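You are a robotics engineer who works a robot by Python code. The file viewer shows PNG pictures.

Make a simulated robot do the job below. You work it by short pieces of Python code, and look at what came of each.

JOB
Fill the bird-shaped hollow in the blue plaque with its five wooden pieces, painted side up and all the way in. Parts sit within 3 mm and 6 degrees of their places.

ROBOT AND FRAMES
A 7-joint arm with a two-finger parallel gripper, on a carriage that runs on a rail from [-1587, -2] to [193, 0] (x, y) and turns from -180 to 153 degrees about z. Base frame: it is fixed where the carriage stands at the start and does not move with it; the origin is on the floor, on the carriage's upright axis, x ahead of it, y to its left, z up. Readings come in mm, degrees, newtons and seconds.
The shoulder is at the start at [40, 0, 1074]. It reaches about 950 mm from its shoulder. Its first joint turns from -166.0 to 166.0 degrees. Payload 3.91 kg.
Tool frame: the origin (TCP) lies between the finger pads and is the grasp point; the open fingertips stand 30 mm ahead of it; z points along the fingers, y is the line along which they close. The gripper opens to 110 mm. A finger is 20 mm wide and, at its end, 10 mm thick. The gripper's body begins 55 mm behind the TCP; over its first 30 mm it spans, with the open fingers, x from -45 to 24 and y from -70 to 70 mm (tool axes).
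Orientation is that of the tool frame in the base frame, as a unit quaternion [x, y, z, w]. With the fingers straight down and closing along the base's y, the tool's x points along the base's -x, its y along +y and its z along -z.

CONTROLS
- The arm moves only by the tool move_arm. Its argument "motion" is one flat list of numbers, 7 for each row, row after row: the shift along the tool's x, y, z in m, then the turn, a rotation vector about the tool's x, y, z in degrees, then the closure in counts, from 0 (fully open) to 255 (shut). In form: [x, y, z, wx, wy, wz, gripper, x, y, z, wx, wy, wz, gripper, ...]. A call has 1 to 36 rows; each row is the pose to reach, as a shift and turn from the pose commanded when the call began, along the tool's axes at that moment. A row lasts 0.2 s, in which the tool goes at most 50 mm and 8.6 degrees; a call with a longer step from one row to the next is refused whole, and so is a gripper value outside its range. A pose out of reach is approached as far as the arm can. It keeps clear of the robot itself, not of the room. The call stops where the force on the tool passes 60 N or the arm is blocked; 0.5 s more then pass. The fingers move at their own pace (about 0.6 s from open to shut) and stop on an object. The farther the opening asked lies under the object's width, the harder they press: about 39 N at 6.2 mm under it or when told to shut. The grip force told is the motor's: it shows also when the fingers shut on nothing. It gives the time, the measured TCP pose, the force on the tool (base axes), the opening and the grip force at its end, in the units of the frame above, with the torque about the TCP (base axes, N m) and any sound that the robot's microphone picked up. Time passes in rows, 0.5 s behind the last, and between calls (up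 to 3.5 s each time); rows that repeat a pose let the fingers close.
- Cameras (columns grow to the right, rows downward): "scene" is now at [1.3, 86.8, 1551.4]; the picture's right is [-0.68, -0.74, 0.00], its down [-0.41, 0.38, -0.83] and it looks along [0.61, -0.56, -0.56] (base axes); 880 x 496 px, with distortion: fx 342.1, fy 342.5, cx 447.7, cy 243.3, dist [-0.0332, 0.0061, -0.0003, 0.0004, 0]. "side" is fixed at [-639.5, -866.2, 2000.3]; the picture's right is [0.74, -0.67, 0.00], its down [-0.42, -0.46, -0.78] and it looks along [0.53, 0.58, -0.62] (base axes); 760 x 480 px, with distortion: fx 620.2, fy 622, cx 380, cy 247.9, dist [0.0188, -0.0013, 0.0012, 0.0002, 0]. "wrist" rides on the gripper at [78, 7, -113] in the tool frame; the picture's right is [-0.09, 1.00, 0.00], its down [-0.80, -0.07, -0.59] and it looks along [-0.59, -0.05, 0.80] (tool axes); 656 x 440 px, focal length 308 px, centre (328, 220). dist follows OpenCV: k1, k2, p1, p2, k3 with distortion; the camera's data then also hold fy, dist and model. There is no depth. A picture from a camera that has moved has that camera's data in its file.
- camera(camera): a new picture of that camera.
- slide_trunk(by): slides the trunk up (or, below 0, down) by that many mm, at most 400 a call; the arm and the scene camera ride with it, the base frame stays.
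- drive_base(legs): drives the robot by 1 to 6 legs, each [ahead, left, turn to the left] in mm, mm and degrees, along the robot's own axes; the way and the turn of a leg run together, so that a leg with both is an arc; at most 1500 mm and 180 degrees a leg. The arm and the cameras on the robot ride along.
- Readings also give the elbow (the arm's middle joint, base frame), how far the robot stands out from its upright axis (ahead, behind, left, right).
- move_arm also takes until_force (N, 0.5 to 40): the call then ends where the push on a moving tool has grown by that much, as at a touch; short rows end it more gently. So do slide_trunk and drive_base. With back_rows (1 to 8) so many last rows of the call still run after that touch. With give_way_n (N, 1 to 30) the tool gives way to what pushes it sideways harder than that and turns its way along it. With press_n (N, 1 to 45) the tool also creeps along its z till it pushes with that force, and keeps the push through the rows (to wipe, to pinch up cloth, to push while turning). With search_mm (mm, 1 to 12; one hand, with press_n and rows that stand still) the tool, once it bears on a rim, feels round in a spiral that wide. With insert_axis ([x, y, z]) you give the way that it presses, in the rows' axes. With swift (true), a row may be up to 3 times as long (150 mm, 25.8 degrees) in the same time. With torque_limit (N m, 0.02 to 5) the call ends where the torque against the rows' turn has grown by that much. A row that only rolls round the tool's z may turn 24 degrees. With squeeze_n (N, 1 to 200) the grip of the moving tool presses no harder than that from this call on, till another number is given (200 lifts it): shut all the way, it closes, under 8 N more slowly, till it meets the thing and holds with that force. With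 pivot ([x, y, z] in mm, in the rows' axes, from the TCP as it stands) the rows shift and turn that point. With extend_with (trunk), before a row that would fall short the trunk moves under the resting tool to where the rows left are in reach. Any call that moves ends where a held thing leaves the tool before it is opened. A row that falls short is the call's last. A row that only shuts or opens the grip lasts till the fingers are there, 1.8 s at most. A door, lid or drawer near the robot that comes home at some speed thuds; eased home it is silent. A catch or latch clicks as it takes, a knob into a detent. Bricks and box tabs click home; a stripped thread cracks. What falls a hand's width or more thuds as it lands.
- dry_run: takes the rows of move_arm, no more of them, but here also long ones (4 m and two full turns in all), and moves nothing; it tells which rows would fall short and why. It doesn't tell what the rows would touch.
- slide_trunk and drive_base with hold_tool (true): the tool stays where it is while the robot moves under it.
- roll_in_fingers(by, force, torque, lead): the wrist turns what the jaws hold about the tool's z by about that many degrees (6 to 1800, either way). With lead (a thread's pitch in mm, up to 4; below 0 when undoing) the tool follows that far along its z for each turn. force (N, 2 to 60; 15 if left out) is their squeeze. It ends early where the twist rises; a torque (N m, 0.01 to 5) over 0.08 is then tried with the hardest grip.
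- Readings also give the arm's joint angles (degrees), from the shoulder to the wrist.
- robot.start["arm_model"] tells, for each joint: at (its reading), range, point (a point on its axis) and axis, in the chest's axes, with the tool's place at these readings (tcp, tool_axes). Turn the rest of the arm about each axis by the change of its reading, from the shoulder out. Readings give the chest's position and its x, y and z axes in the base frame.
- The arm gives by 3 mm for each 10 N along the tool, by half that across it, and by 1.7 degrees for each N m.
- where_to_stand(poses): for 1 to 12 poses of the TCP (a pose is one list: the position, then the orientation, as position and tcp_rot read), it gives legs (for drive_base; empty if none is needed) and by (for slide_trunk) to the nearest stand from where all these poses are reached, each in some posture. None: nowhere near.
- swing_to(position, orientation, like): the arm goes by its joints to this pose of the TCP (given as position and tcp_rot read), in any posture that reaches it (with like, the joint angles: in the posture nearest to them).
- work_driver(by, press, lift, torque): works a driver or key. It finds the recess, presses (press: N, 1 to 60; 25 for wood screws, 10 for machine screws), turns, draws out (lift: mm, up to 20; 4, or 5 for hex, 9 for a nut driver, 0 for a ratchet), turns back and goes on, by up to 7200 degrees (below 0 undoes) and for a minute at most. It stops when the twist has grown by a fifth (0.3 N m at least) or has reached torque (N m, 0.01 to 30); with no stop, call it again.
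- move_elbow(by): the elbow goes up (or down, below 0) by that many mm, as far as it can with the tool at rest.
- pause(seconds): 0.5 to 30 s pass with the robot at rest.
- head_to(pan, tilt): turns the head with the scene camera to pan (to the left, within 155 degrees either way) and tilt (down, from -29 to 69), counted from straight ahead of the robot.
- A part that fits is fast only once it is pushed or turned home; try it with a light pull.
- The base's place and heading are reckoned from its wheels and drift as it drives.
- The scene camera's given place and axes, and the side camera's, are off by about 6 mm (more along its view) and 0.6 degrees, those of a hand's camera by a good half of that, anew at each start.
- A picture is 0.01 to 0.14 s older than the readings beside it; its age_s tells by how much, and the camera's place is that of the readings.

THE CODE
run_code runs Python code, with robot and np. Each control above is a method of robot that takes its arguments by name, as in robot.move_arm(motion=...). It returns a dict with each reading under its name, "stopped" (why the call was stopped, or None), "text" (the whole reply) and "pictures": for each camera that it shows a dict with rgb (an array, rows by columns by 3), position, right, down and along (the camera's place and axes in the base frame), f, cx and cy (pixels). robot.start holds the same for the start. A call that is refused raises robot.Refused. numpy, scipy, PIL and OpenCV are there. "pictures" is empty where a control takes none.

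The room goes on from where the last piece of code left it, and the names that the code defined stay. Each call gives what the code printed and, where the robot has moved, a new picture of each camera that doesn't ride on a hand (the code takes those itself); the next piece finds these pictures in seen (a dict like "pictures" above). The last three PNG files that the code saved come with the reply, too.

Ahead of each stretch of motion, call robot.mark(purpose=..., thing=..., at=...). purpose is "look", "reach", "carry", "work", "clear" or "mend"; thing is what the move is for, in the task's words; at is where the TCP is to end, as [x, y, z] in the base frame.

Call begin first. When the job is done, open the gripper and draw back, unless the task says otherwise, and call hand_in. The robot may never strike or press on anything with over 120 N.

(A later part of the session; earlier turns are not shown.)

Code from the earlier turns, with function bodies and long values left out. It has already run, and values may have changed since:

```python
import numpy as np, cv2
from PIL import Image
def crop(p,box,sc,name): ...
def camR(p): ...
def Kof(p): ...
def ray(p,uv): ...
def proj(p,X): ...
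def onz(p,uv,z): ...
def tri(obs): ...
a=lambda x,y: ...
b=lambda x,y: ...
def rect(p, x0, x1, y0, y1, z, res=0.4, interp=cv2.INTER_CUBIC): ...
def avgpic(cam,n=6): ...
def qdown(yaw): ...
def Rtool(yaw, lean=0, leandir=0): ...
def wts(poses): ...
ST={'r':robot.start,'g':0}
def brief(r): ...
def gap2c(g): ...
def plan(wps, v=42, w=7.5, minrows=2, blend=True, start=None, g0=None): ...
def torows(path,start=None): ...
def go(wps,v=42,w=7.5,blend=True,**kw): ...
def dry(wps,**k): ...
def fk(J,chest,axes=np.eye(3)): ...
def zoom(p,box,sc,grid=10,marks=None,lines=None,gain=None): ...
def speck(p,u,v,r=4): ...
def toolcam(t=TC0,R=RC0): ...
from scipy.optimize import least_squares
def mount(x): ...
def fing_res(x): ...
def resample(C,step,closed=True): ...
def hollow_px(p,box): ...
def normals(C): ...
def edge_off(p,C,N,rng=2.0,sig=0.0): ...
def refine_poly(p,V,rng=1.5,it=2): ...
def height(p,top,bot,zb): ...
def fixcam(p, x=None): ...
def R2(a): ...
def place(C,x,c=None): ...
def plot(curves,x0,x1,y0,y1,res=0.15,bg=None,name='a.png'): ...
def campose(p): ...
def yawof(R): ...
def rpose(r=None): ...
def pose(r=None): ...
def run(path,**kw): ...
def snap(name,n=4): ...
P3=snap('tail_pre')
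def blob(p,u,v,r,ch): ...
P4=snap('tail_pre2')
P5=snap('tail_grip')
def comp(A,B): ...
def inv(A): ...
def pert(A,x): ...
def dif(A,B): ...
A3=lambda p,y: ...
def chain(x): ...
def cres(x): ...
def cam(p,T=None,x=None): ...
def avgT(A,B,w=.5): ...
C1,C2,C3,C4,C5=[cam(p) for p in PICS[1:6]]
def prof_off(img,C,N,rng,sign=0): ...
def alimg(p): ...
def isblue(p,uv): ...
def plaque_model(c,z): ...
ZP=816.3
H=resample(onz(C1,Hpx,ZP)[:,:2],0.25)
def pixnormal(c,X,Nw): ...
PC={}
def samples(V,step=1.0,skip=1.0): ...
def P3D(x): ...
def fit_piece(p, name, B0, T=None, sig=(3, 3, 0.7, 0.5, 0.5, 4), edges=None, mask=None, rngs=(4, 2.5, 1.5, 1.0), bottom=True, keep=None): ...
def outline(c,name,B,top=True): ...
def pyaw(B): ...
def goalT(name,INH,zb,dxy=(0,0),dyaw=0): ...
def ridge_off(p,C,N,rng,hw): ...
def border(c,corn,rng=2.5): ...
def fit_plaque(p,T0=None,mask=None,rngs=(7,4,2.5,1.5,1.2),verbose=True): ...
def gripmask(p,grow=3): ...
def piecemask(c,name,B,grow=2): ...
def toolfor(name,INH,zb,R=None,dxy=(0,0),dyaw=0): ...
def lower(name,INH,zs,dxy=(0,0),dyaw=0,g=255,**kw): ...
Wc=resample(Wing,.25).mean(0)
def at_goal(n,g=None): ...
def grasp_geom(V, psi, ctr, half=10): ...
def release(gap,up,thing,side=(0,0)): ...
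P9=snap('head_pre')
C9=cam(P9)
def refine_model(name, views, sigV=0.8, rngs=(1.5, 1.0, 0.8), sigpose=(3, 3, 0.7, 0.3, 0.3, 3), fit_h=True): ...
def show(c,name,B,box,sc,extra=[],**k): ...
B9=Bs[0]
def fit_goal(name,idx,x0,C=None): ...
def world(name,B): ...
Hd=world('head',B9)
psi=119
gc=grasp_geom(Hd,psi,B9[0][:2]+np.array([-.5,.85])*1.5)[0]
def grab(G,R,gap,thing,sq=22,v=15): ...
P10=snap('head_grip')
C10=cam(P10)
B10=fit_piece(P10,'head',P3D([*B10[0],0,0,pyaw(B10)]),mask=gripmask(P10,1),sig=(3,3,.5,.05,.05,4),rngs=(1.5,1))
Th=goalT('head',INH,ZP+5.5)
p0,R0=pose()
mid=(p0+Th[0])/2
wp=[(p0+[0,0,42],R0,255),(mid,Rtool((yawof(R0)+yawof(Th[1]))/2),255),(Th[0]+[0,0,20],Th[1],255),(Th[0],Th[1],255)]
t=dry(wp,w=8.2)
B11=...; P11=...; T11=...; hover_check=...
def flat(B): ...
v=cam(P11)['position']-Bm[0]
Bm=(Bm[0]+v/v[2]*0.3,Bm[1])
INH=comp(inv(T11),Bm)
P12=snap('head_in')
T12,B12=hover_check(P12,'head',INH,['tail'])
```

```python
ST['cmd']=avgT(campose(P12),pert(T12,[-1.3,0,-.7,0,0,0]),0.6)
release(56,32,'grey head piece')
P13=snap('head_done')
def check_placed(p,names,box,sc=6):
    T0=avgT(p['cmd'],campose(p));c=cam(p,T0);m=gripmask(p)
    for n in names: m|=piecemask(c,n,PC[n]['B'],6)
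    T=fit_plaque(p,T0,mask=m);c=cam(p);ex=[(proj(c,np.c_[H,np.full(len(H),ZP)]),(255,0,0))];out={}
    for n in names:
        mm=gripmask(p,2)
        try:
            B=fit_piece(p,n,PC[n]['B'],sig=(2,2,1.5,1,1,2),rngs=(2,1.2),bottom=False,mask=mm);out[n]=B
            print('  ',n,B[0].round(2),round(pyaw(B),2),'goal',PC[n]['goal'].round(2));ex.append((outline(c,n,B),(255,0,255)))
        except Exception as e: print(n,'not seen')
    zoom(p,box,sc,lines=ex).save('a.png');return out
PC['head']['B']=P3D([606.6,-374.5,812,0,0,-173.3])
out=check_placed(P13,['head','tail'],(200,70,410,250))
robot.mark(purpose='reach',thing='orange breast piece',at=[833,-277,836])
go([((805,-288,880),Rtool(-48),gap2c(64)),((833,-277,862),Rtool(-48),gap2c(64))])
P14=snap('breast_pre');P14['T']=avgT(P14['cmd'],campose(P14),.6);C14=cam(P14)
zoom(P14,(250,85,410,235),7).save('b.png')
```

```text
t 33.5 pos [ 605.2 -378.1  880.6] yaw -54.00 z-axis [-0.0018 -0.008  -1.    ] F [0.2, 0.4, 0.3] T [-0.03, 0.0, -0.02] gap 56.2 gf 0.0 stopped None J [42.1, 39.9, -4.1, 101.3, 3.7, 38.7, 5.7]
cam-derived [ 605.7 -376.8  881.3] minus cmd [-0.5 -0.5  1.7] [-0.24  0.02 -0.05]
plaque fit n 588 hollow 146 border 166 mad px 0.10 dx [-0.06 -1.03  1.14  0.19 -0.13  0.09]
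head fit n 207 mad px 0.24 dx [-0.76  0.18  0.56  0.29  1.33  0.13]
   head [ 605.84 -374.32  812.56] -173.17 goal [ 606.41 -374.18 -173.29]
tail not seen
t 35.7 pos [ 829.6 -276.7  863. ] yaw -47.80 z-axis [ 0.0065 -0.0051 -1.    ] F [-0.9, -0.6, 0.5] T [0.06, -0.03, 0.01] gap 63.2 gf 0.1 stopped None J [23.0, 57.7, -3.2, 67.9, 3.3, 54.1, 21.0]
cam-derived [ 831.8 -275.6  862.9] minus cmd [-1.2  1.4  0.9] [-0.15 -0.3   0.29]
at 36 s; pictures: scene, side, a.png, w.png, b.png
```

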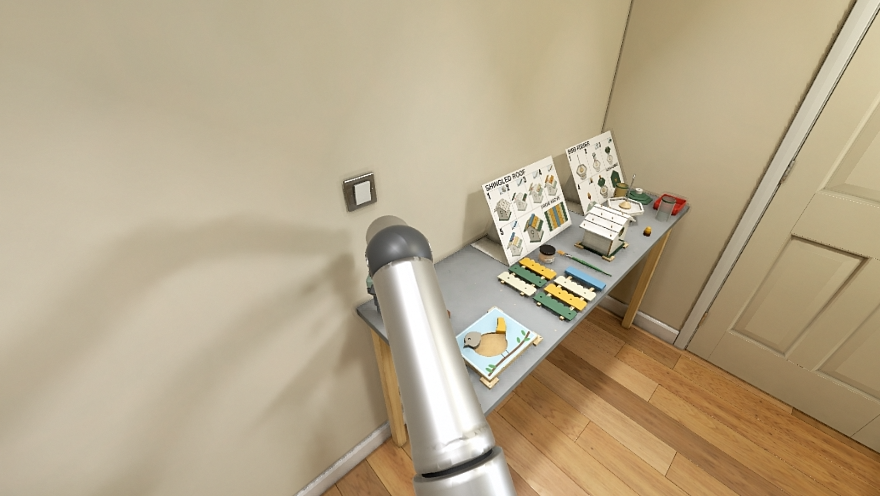

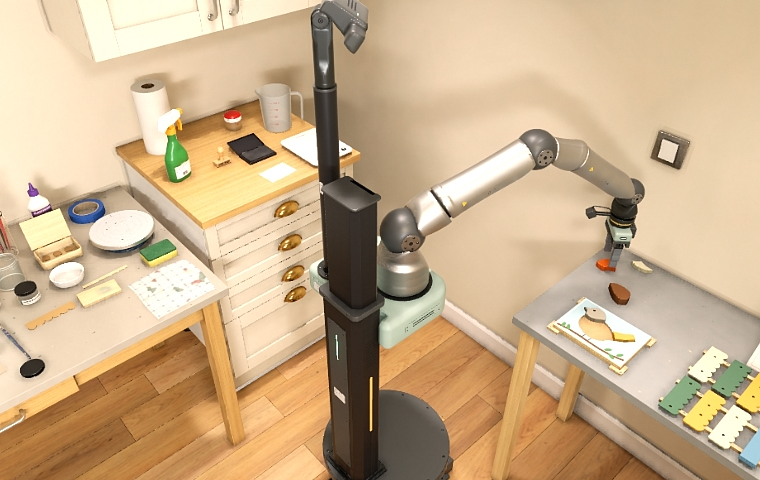

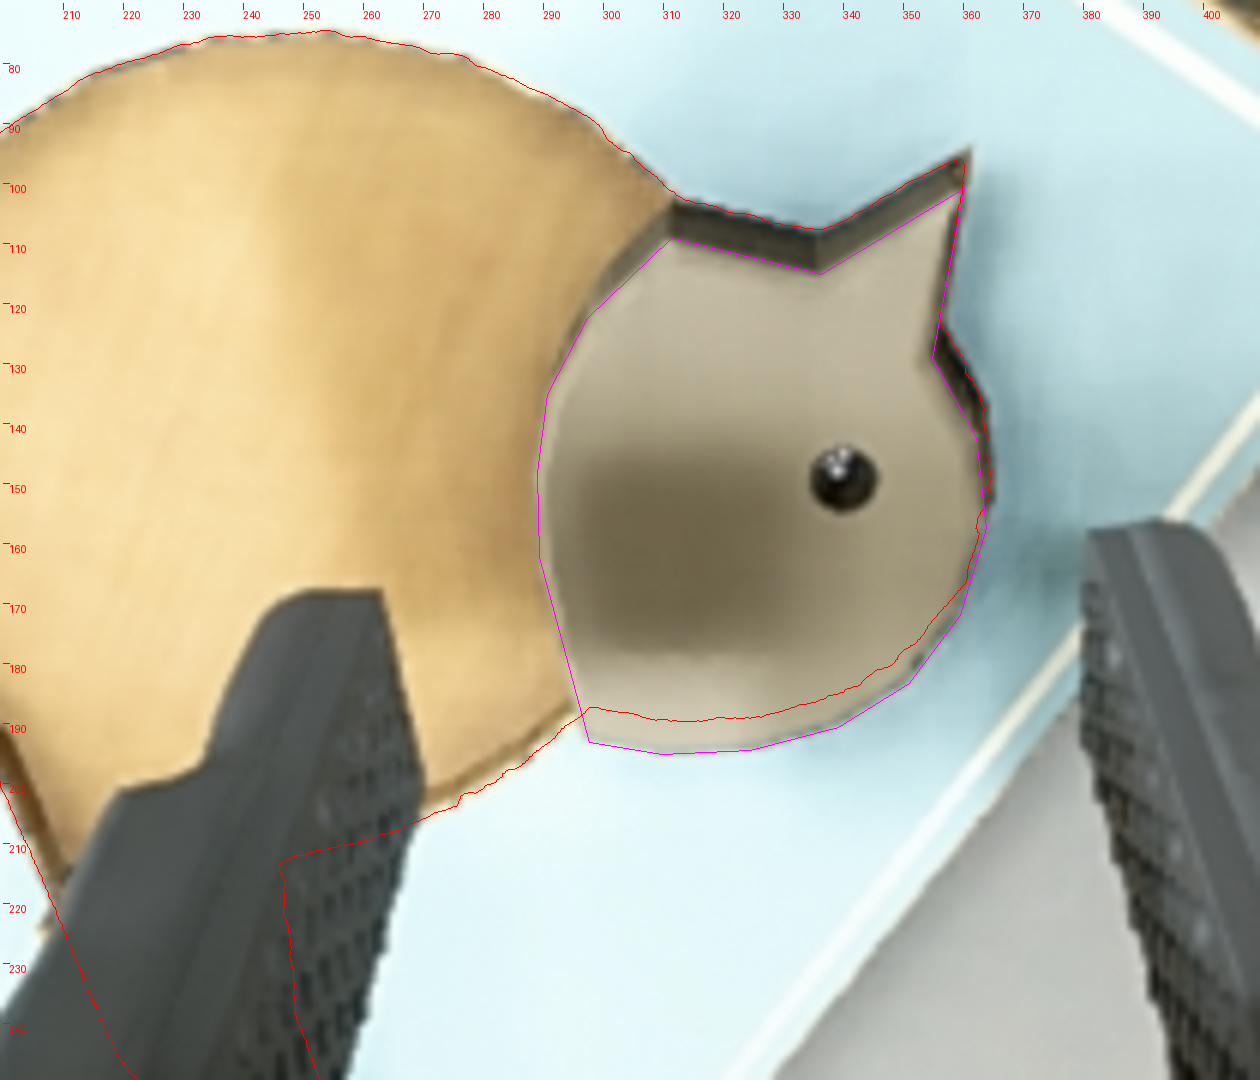

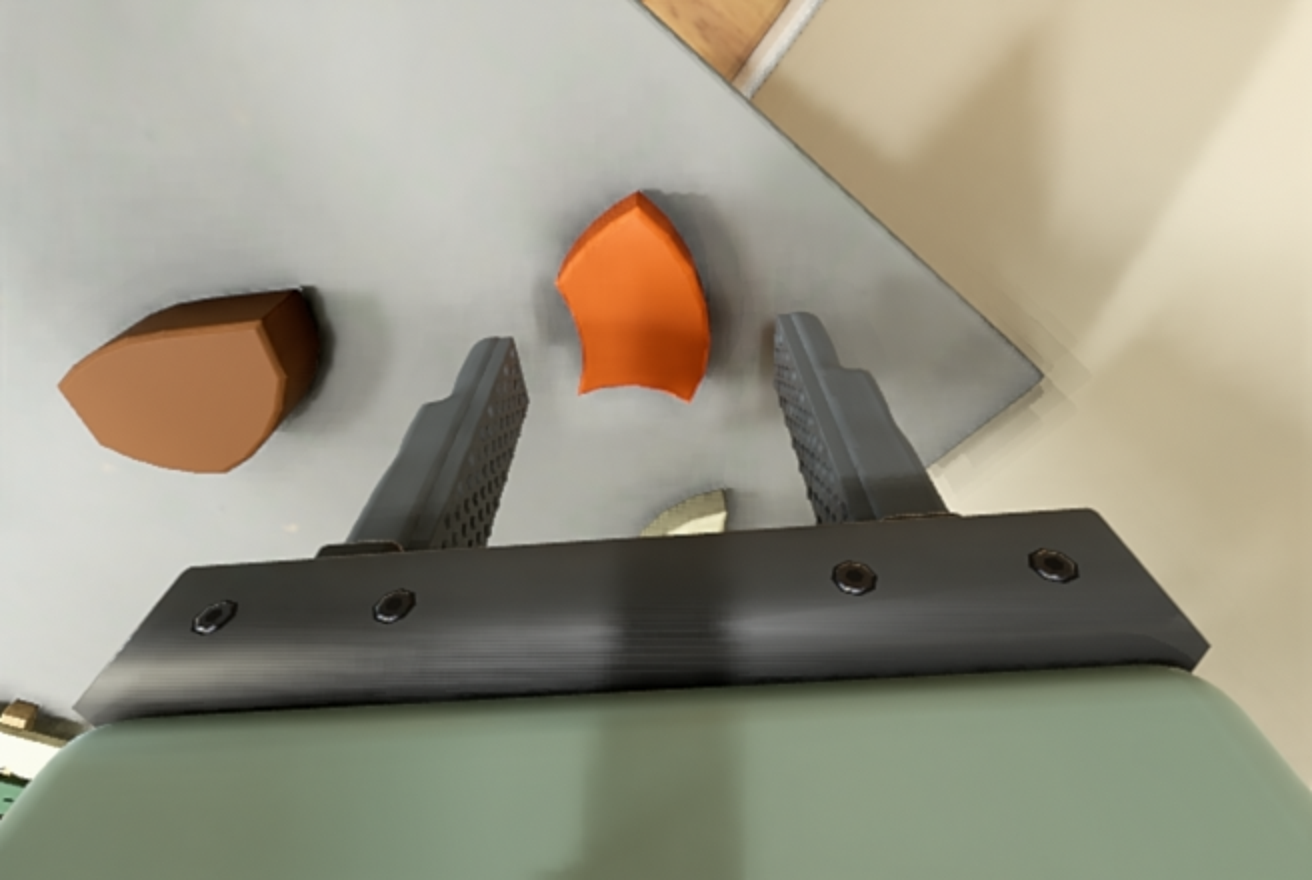

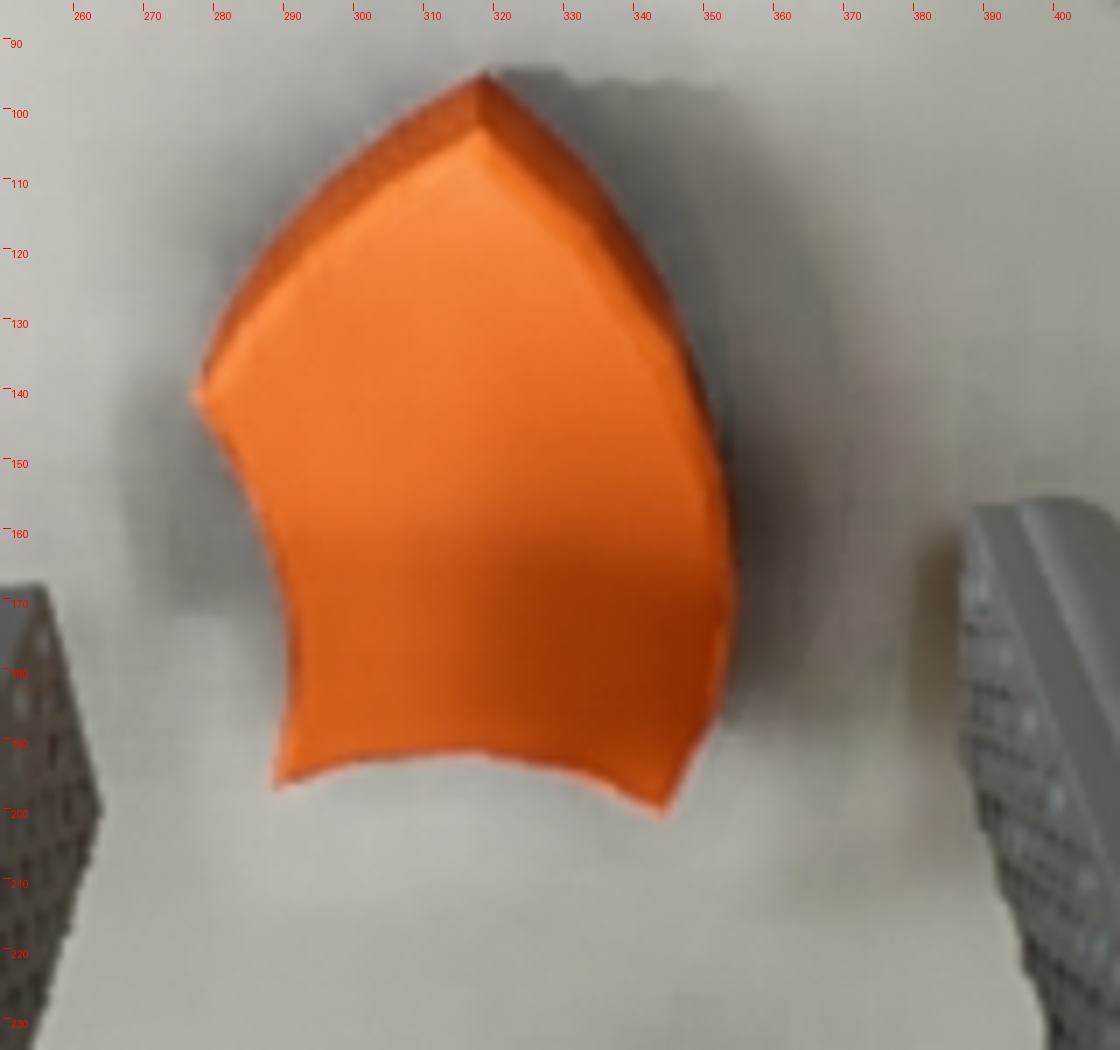

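```python
BrPx=[(318.5,102.7),(334,117),(346,134),(353,152),(354.8,169.5),(352.3,186.5),(344.7,201.5),(333,195.2),(317,192.2),(300,193.7),(288.7,197.3),(290.5,185),(290,171),(286.5,159.5),(282,149.5),(276.5,141.2),(283,130.5),(293,120),(305,110.5)]
BePx=[(131.8,150.5),(149,168.3),(158.5,188.5),(160.5,206.5),(156.5,222.5),(147.3,234.5),(134,241.5),(129,233),(121,223),(112,214.5),(101.3,205.7),(114.5,195),(124,183),(129.5,168)]
print(height(C14,(318.5,102.7),(319,94.7),800),height(C9,(131.8,150.5),(143.3,142.3),800),height(C9,(160.5,206.5),(169.3,196),800))
def newpiece(name,c,px,h):
    W=onz(c,px,800+h)[:,:2];ctr=resample(W,.25).mean(0);PC[name]=dict(V=W-ctr,h=h,at=ctr);return P3D([*ctr,800,0,0,0])
Bb=newpiece('breast',C14,BrPx,15.0)
B4b=fit_piece(P4,'breast',Bb,mask=gripmask(P4,2),sig=(3,3,.3,.1,.1,1),rngs=(4,2,1))
Bs=refine_model('breast',[(C14,Bb,None),(C4,B4b,gripmask(P4,2))],rngs=(1.2,0.9));B14=Bs[0]
Be=newpiece('belly',C9,BePx,12.3)
B10e=fit_piece(P10,'belly',Be,sig=(3,3,.7,.2,.2,1),rngs=(4,2,1))
Bs=refine_model('belly',[(C9,Be,None),(C10,B10e,None)],rngs=(1.2,0.9));B9e,B10e=Bs
Bw=P3D([*Wc,800,0,0,0])
Bw14=fit_piece(P14,'wing',Bw,sig=(3,3,.7,.2,.2,1),rngs=(6,3,2,1));Bw3=fit_piece(P3,'wing',Bw,sig=(3,3,.7,.2,.2,1),rngs=(4,2,1));Bw5=fit_piece(P5,'wing',Bw,sig=(3,3,.7,.2,.2,1),rngs=(4,2,1))
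Bs=refine_model('wing',[(C4,Bw,None),(C14,Bw14,None),(C3,Bw3,None),(C5,Bw5,None)],rngs=(1.5,0.9));Bw4,Bw14=Bs[:2]
Image.fromarray(np.hstack([np.array(show(C14,'breast',B14,(265,85,370,210),7)),np.array(show(C9,'belly',B9e,(92,130,182,255),7))])).save('b.png')
show(C14,'wing',Bw14,(20,135,170,245),7).save('c.png')
PC['breast']['goal']=fit_goal('breast',[0,1,2,3,4,5,6],[565,-375,66])
PC['belly']['goal']=fit_goal('belly',[0,1,2,3,4,5,6],[538,-425,30])
PC['wing']['goal']=np.array([573,-425,178.])
cols=dict(tail='orange',head='green',breast='red',belly='purple',wing='brown')
plot([(H,'blue')]+[(at_goal(n),c) for n,c in cols.items()],515,640,-520,-335)
```

```text
(np.float64(14.452028422699966), array([-0.04043496, -0.0027325 ])) (np.float64(12.05210071514231), array([0.63429493, 0.76847606])) (np.float64(12.152816411926375), array([0.47286785, 0.36249796]))
breast fit n 163 mad px 0.19 dx [-0.36 -1.1   0.03 -0.02  0.04  0.25]
breast h 15.32 mad 0.09 [([829.0, -276.6, 799.7], np.float64(0.1)), ([828.1, -277.7, 800.2], np.float64(0.2))]
belly fit n 248 mad px 0.11 dx [ 0.98  1.93 -1.42 -0.07 -0.1  -0.19]
belly h 12.34 mad 0.09 [([898.6, -347.8, 799.5], np.float64(-0.1)), ([899.3, -347.1, 799.0], np.float64(-0.2))]
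wing fit n 310 mad px 0.13 dx [ 0.46  0.59  0.1  -0.03  0.07  0.07]
wing fit n 323 mad px 0.20 dx [0.68 1.17 0.81 0.03 0.01 0.1 ]
wing fit n 323 mad px 0.19 dx [-0.04  0.55  0.19  0.09  0.11  0.21]
wing h 21.38 mad 0.09 [([737.4, -371.5, 800.1], np.float64(-0.0)), ([738.1, -370.7, 800.1], np.float64(0.2)), ([738.2, -370.5, 800.7], np.float64(0.2)), ([737.4, -371.0, 800.1], np.float64(0.2))]
[ 563.68 -378.64   65.38    1.86] spread 0.1 -0.31
[ 538.93 -426.9    28.86   -4.55] spread 1.84 -0.63
at 36 s; pictures: b.png, c.png, a.png
```

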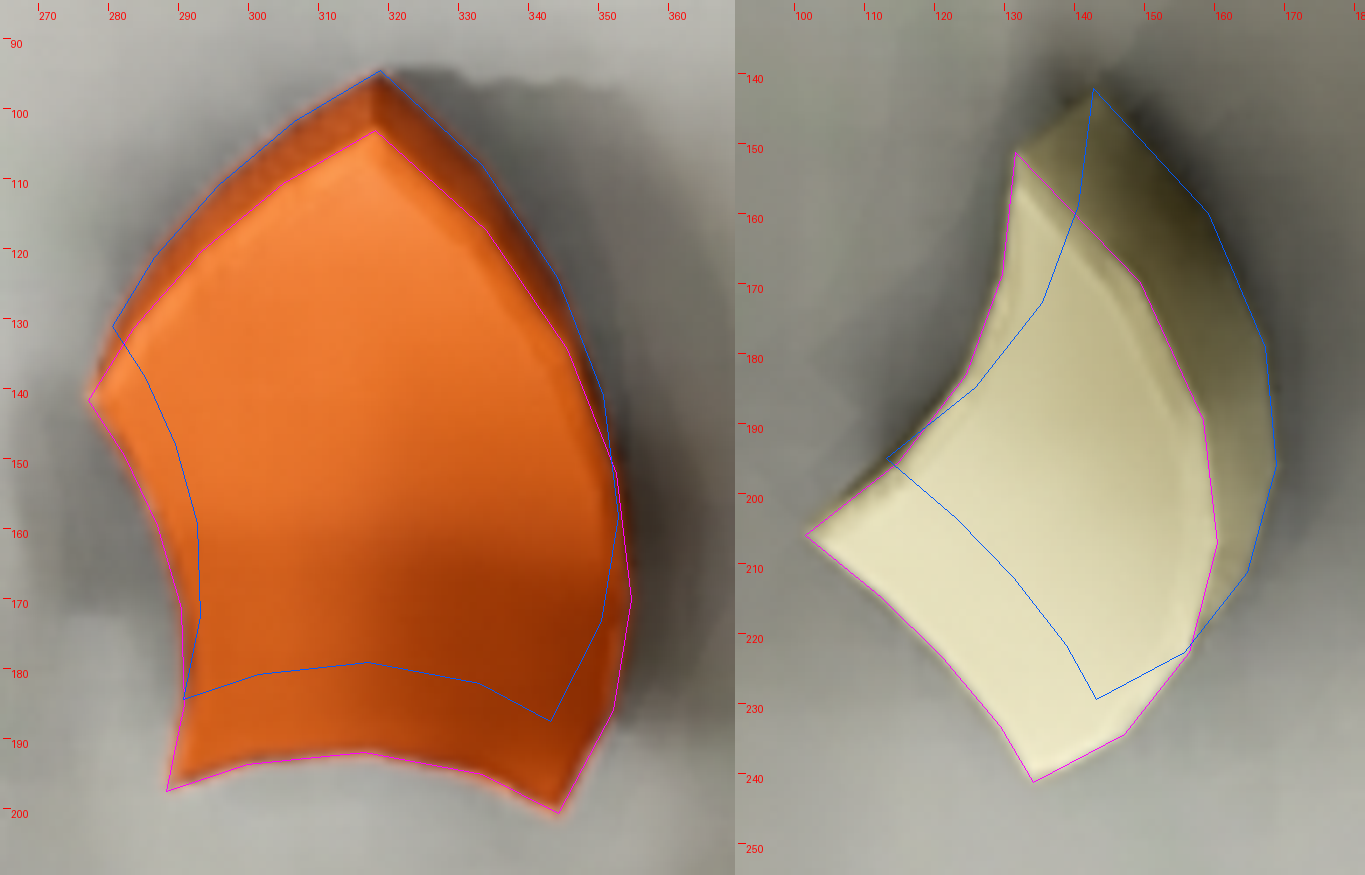

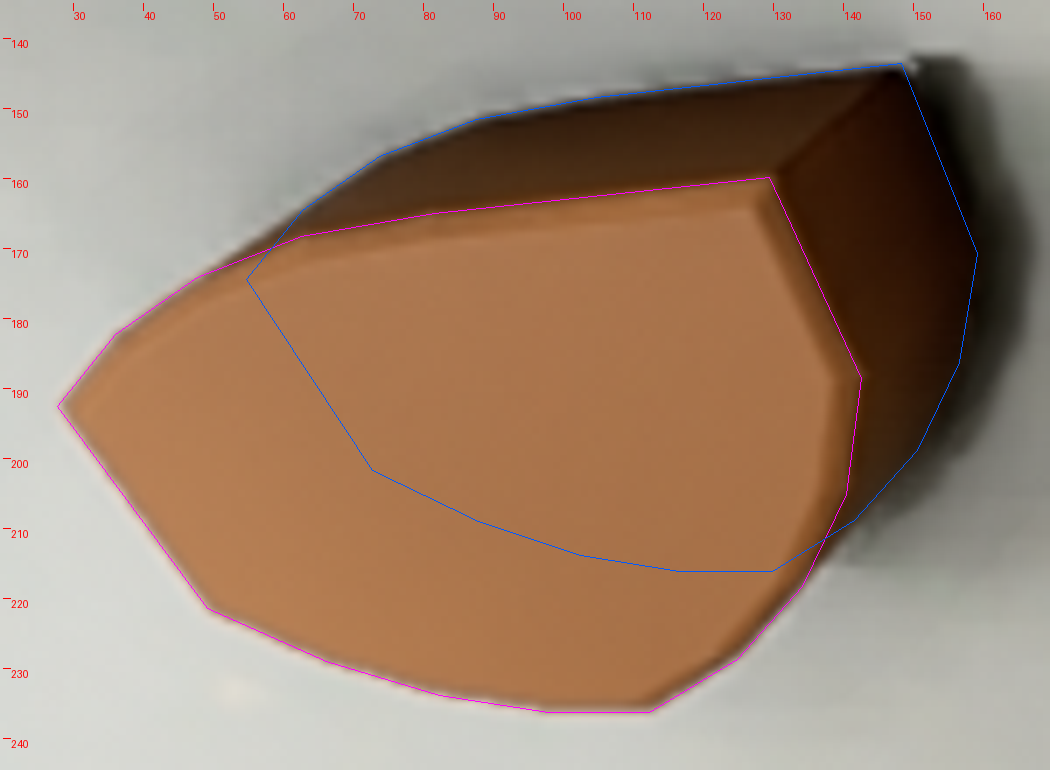

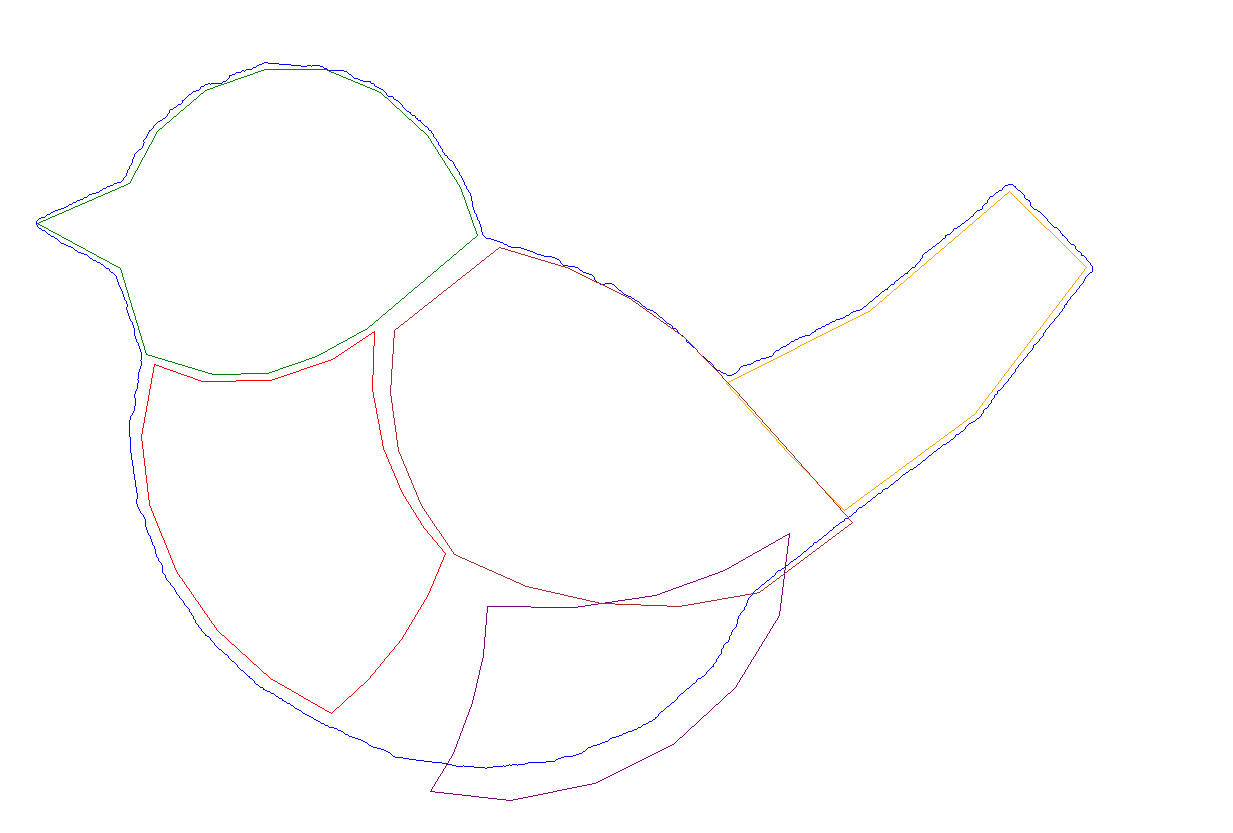

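```python
def psd(V,X):
    # signed distance to polygon V, >0 outside
    V=np.array(V);A_=V;B_=np.roll(V,-1,0);d=B_-A_;w=X[:,None]-A_[None];t=np.clip((w*d).sum(-1)/(d*d).sum(-1),0,1);D=np.linalg.norm(w-t[...,None]*d,axis=-1).min(1)
    cr=((A_[None,:,1]>X[:,None,1])!=(B_[None,:,1]>X[:,None,1]))&(X[:,None,0]<A_[None,:,0]+(X[:,None,1]-A_[None,:,1])*d[None,:,0]/np.where(d[:,1]==0,1e-9,d[:,1])[None])
    return np.where(cr.sum(1)%2==1,-D,D)
Hs_=resample(H,0.8)
def seg(n,idx,trim=1): 
    C=resample(PC[n]['V'][idx],1.0,closed=False);return C[trim:len(C)-trim]
CONT=[('tail',[5,6,0,1,2,3],'H'),('head',[14,15,0,1,2,3,4,5,6,7,8,9],'H'),('breast',[0,1,2,3,4,5,6],'H'),('belly',[0,1,2,3,4,5,6],'H'),('wing',[0,1,2,3,4],'H'),('wing',[5,6],'H'),
('breast',[6,7,8,9,10],'head'),('breast',[10,11,12,13,14,15],'wing'),('belly',[6,7,8,9,10],'breast'),('belly',[10,11,12,13,0],'wing'),('wing',[14,0],'head'),('tail',[3,4,5],'wing')]
names=list(cols)
def lay_res(x,split=False):
    G={n:x[3*i:3*i+3] for i,n in enumerate(names)};out=[]
    for n,idx,o_ in CONT:
        X=place(seg(n,idx,2 if (n,o_)==('wing','H') else 1),G[n],np.zeros(2))
        out.append(-psd(Hs_,X)-x[15] if o_=='H' else psd(at_goal(o_,G[o_]),X)-x[16])
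    return out if split else np.concatenate(out)
x0=np.r_[PC['tail']['goal'],PC['head']['goal'],PC['breast']['goal'],[537,-418,15],[574,-423,178],0.9,1.0]
o=least_squares(lay_res,x0,loss='soft_l1',f_scale=.3);x=o.x
for i,n in enumerate(names): PC[n]['goal0']=x[3*i:3*i+3].copy();print(n,x[3*i:3*i+3].round(2))
print('gaps',x[15:].round(2))
for (n,idx,o_),r_ in zip(CONT,lay_res(x,True)): print(n,o_,'mean %.2f min %.2f max %.2f'%(r_.mean(),r_.min(),r_.max()))
for n in ('breast','belly','wing'): PC[n]['goal']=PC[n]['goal0'].copy()
plot([(H,'blue')]+[(at_goal(n,PC[n]['goal0']),c) for n,c in cols.items()],515,640,-520,-335)
Bw_=world('breast',B14)
for psi in (-60,-55,-52,-48,-44,-40):
    for sft in (0,4,8):
        u=np.array([np.cos(np.radians(psi)),np.sin(np.radians(psi))]);print(psi,sft,grasp_geom(Bw_,psi,B14[0][:2]+u*sft))
```

```text
tail [ 587.24 -471.95  118.83]
head [ 606.25 -374.28 -173.65]
breast [ 563.87 -377.5    63.98]
belly [ 540.3  -415.1     9.73]
wing [ 573.76 -422.63  178.95]
gaps [0.95 0.76]
tail H mean -0.01 min -0.28 max 0.22
head H mean -0.06 min -0.73 max 0.47
breast H mean 0.05 min -0.22 max 0.32
belly H mean -0.06 min -0.46 max 0.34
wing H mean 0.10 min -0.40 max 0.33
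wing H mean 0.48 min 0.36 max 0.54
breast head mean -0.03 min -0.29 max 0.27
breast wing mean 0.13 min 0.03 max 0.34
belly breast mean -0.12 min -0.44 max 0.16
belly wing mean -0.02 min -0.21 max 0.41
wing head mean 0.04 min -0.09 max 0.18
tail wing mean 0.00 min -0.16 max 0.36
-60 0 (array([ 828.42910018, -276.89202444]), np.float64(43.58375897667577), (np.float64(2.4), np.float64(9.8)), (np.float64(-9.4), np.float64(-8.4)))
-60 4 (array([ 831.30408019, -279.85095611]), np.float64(41.711030664807595), (np.float64(-1.4), np.float64(9.8)), (np.float64(-9.9), np.float64(-9.6)))
-60 8 (array([ 834.27509464, -282.75444227]), np.float64(39.46856884474016), (np.float64(-5.4), np.float64(5.8)), (np.float64(-9.9), np.float64(-9.4)))
-55 0 (array([ 828.76134479, -276.72375737]), np.float64(41.84185340361904), (np.float64(3.1), np.float64(9.2)), (np.float64(-9.9), np.float64(-9.4)))
-55 4 (array([ 831.96573558, -279.36311714]), np.float64(39.61983602104709), (np.float64(-0.9), np.float64(5.2)), (np.float64(-9.9), np.float64(-9.2)))
-55 8 (array([ 834.89509538, -282.19505568]), np.float64(38.0693203144678), (np.float64(-4.9), np.float64(1.2)), (np.float64(-10.0), np.float64(-9.2)))
-52 0 (array([ 829.09558342, -276.47816599]), np.float64(40.48879312574121), (np.float64(3.6), np.float64(8.1)), (np.float64(-9.9), np.float64(-9.4)))
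-52 4 (array([ 832.26153018, -279.08073015]), np.float64(38.70378992389976), (np.float64(-0.4), np.float64(4.1)), (np.float64(-9.9), np.float64(-9.2)))
-52 8 (array([ 835.23629419, -281.83266265]), np.float64(37.40401550821986), (np.float64(-4.4), np.float64(0.1)), (np.float64(-9.9), np.float64(10.0)))
-48 0 (array([ 829.432937  , -276.15743511]), np.float64(38.68750094983341), (np.float64(3.2), np.float64(8.5)), (np.float64(-9.8), np.float64(-9.3)))
-48 4 (array([ 832.56722063, -278.71784437]), np.float64(37.455544029387), (np.float64(-0.8), np.float64(4.5)), (np.float64(-9.8), np.float64(9.9)))
-48 8 (array([ 834.83002589, -282.06293628]), np.float64(38.568966735054005), (np.float64(-4.8), np.float64(0.5)), (np.float64(9.1), np.float64(9.9)))
-44 0 (array([ 829.60588089, -275.91350339]), np.float64(37.03311350405323), (np.float64(-3.5), np.float64(9.3)), (np.float64(-10.0), np.float64(10.0)))
-44 4 (array([ 832.09379074, -279.09542348]), np.float64(38.15438222445857), (np.float64(-7.5), np.float64(5.3)), (np.float64(9.4), np.float64(10.0)))
-44 8 (array([ 834.40580791, -282.45948578]), np.float64(39.78206587686873), (np.float64(-9.9), np.float64(1.3)), (np.float64(9.3), np.float64(9.9)))
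-40 0 (array([ 829.28695074, -276.19160479]), np.float64(37.97648030679272), (np.float64(-2.9), np.float64(3.5)), (np.float64(8.9), np.float64(9.9)))
-40 4 (array([ 831.77570829, -279.44851435]), np.float64(39.766870216231894), (np.float64(-6.9), np.float64(-0.5)), (np.float64(9.4), np.float64(9.9)))
-40 8 (array([ 834.20221072, -282.77961667]), np.float64(41.75096366485792), (np.float64(-9.9), np.float64(-4.5)), (np.float64(9.3), np.float64(9.8)))
at 36 s; pictures: a.png
```

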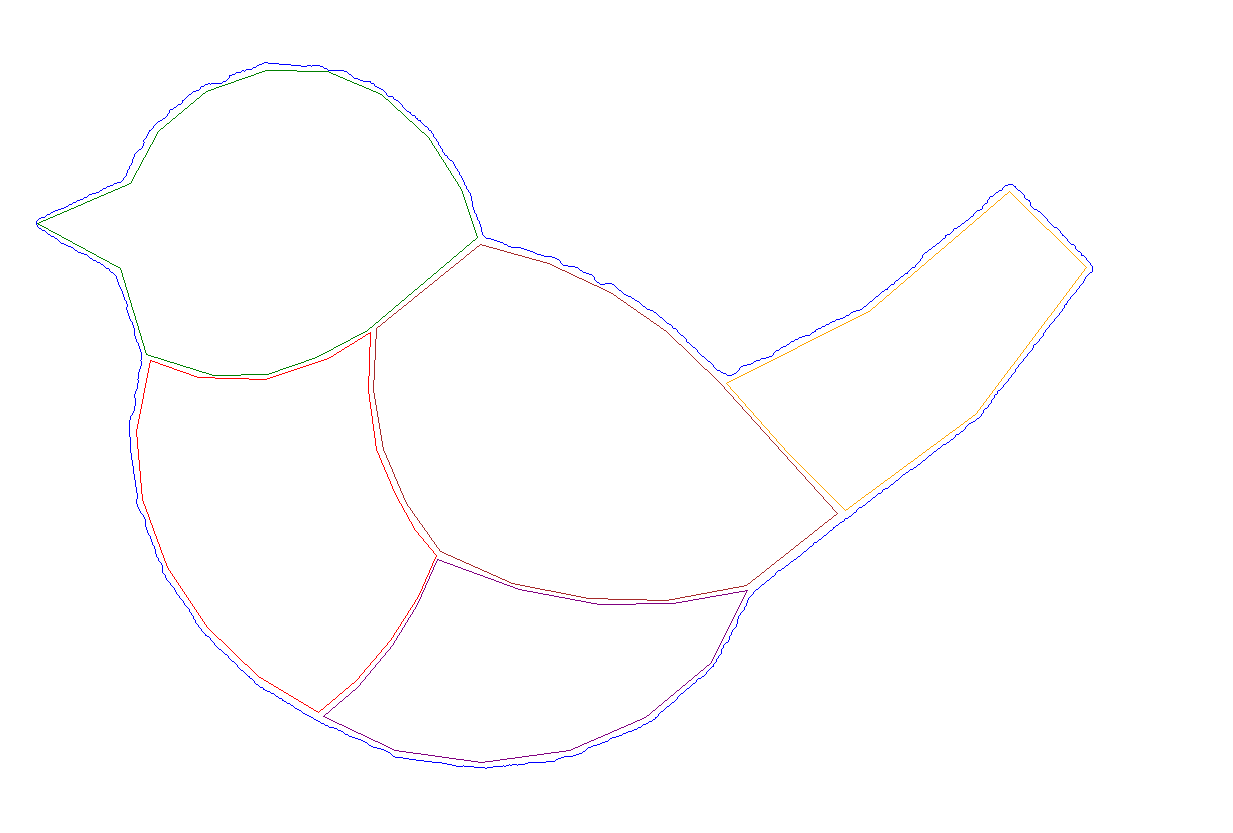

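```python
psi=-46;u=np.array([np.cos(np.radians(psi)),np.sin(np.radians(psi))]);gg=grasp_geom(Bw_,psi,B14[0][:2]+u*2);print(gg)
ST['cmd']=P14['T']
grab((*gg[0],836.3),Rtool(psi),52,'orange breast piece')
P15=snap('breast_grip');P15['T']=avgT(P15['cmd'],campose(P15),.3);C15=cam(P15)
B15=fit_piece(P15,'breast',flat(B14),mask=gripmask(P15,1),sig=(3,3,.5,.05,.05,4))
show(C15,'breast',B15,(260,95,395,245),6).save('a.png')
INH=comp(inv(P15['T']),B15);print(INH[0].round(2))
```

```text
(array([ 831.12512162, -277.2723104 ]), np.float64(37.29357506673642), (np.float64(-1.4), np.float64(6.8)), (np.float64(-9.8), np.float64(10.0)))
t 38.0 pos [ 831.8 -279.1  836.7] yaw -46.26 z-axis [ 8.0e-04  1.8e-03 -1.0e+00] F [0.1, 0.1, -0.5] T [-0.02, -0.01, 0.05] gap 36.3 gf 23.1 stopped None J [23.4, 60.5, -2.7, 66.7, 3.1, 52.9, 19.4]
  >> ['mean force: [-0.1, 0.25, -0.11]']
cam-derived [ 832.7 -277.7  838.3] minus cmd [ 1.5 -0.5  2. ] [ 0.16  0.05 -0.21]
breast fit n 151 mad px 0.11 dx [-0.9   1.13 -0.04  0.   -0.    1.47]
[ 3.83 -1.2  37.25]
at 38 s; pictures: scene, side, w.png, a.png
```

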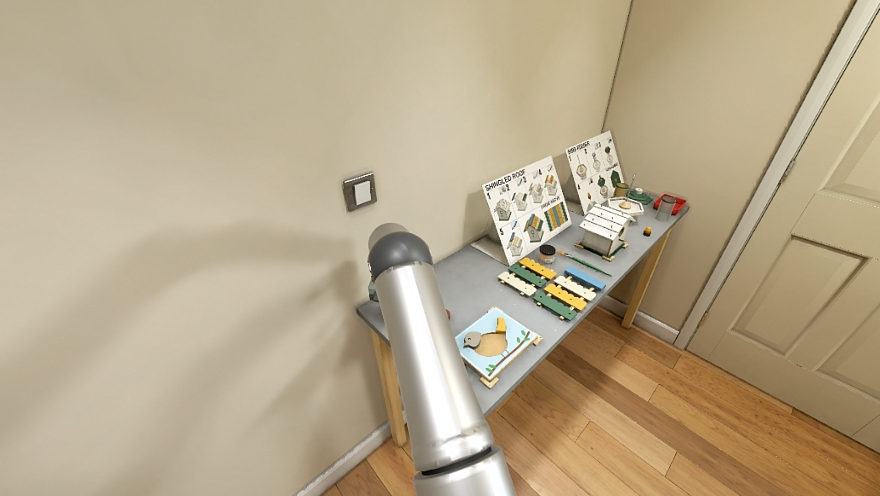

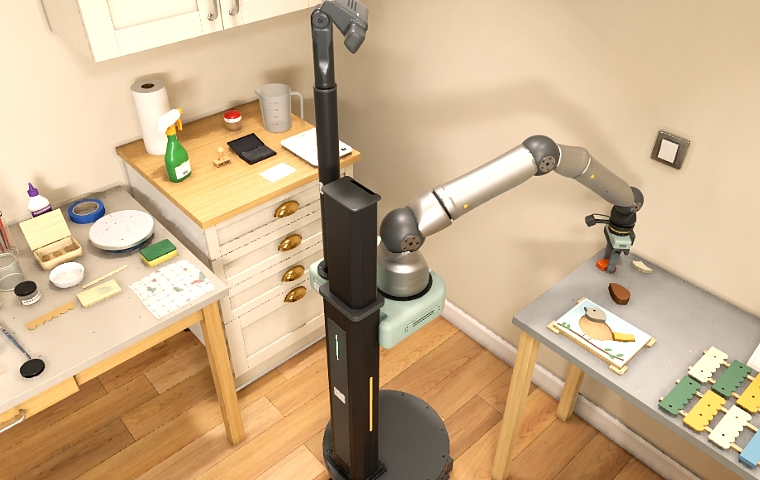

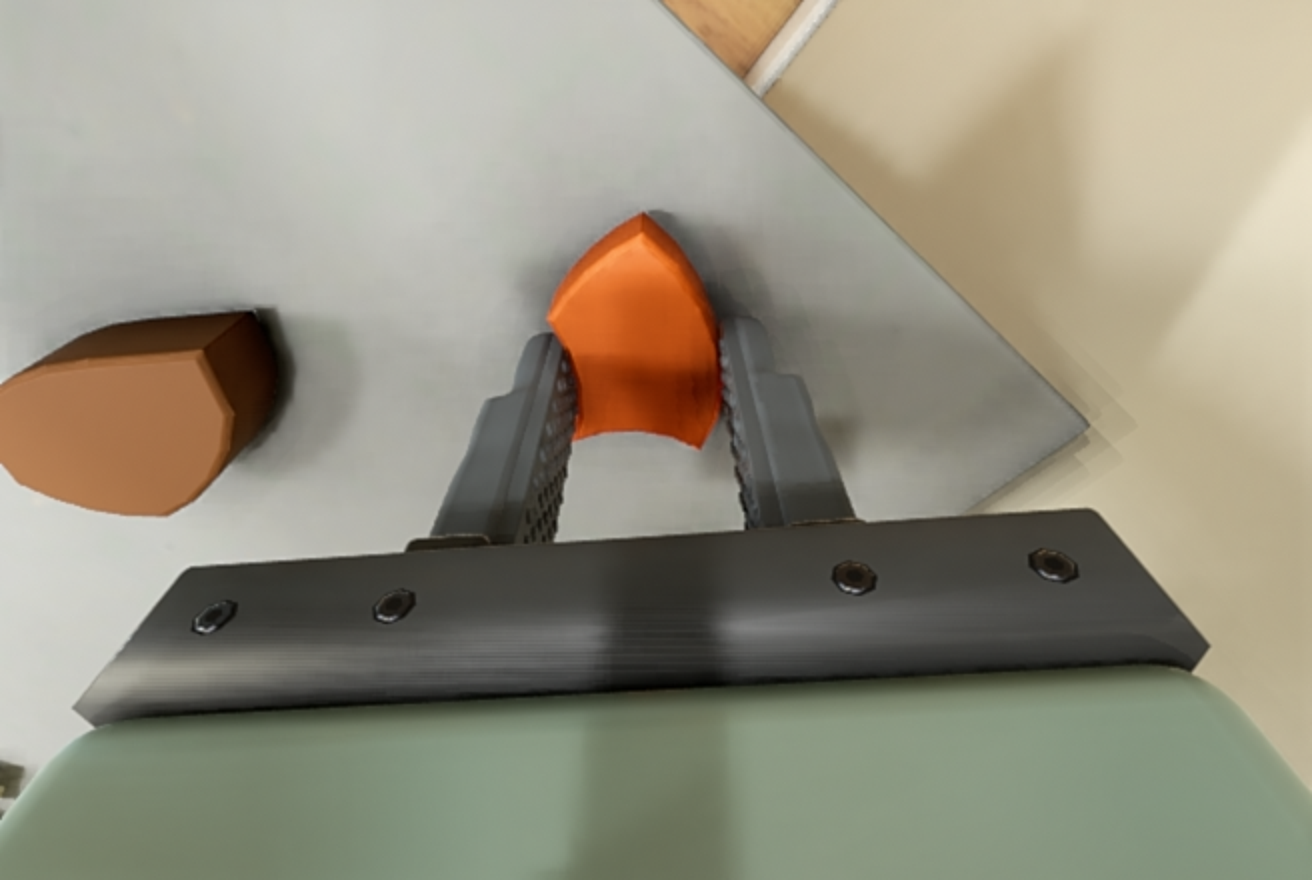

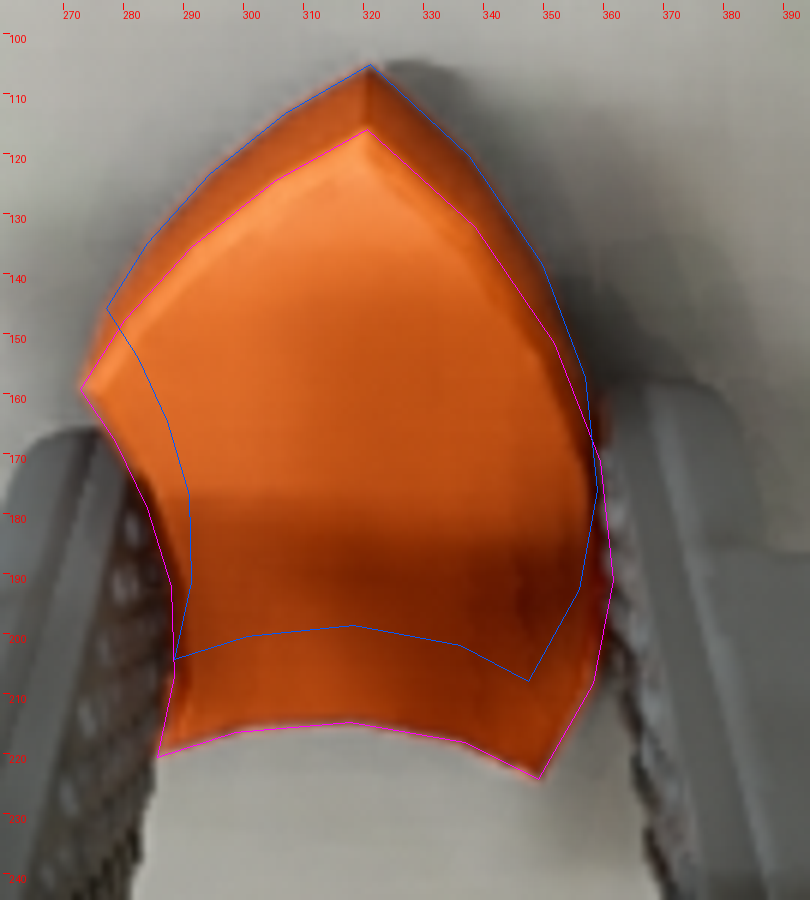

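```python
def fingers2d(T,gap,th=11):
    return [(T[0]+T[1].apply([(x,sy*(gap/2+y),30) for x,y in ((-10,0),(10,0),(10,th),(-10,th))]))[:,:2] for sy in (1,-1)]
PC['head']['B']=P3D([606.1,-374.35,812,0,0,-173.3])
ST['cmd']=P15['T']
Tg=goalT('breast',INH,812)
print([psd(world('head',PC['head']['B']),resample(f,.5)).min().round(1) for g_ in (36,48) for f in fingers2d(Tg,g_)])
Th=goalT('breast',INH,830,dxy=(-.6,-1.5));print(Th[0].round(1),yawof(Th[1]))
p0,R0=pose()
wp=[(p0+[0,0,45],R0,255),(Th[0]+[0,0,16],Th[1],255),(Th[0],Th[1],255)]
t=dry(wp);print(t)
if t.startswith('every'):
    robot.mark(purpose='carry',thing='orange breast piece',at=[float(x) for x in Tg[0]])
    go(wp)
    P16=snap('breast_hover')
    T16,B16=hover_check(P16,'breast',INH,['tail','head'],box=(245,90,400,265))
```

```text
[np.float64(14.8), np.float64(7.2), np.float64(18.2), np.float64(8.5)]
[ 566.6 -376.8  867.2] 16.377173234507058
every row is in reach
t 40.9 pos [ 564.9 -377.1  866.4] yaw 16.33 z-axis [-6.e-04  4.e-03 -1.e+00] F [0.0, -0.1, -0.9] T [0.01, -0.01, 0.04] gap 36.3 gf 23.0 stopped None J [57.3, 39.4, 11.2, 106.8, -12.2, 35.2, -55.1]
cam-derived [ 566.  -377.3  867.1] minus cmd [-0.6 -0.6 -0.2] [ 0.17  0.01 -0.05]
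plaque fit n 593 hollow 134 border 177 mad px 0.10 dx [-0.39 -0.23 -0.7   0.12  0.13  0.06]
breast fit n 146 mad px 0.18 dx [-0.07  0.01  0.07  0.11 -0.06 -0.29]
piece [ 562.5  -379.38  829.21] 64.01 refit [ 562.42 -379.38  829.28] 63.72 goal [ 563.87 -377.5    63.98] tool [ 565.94 -377.29  866.45] [-0.0031  0.0036 -1.    ]
at 41 s; pictures: scene, side, w.png, a.png, b.png
```

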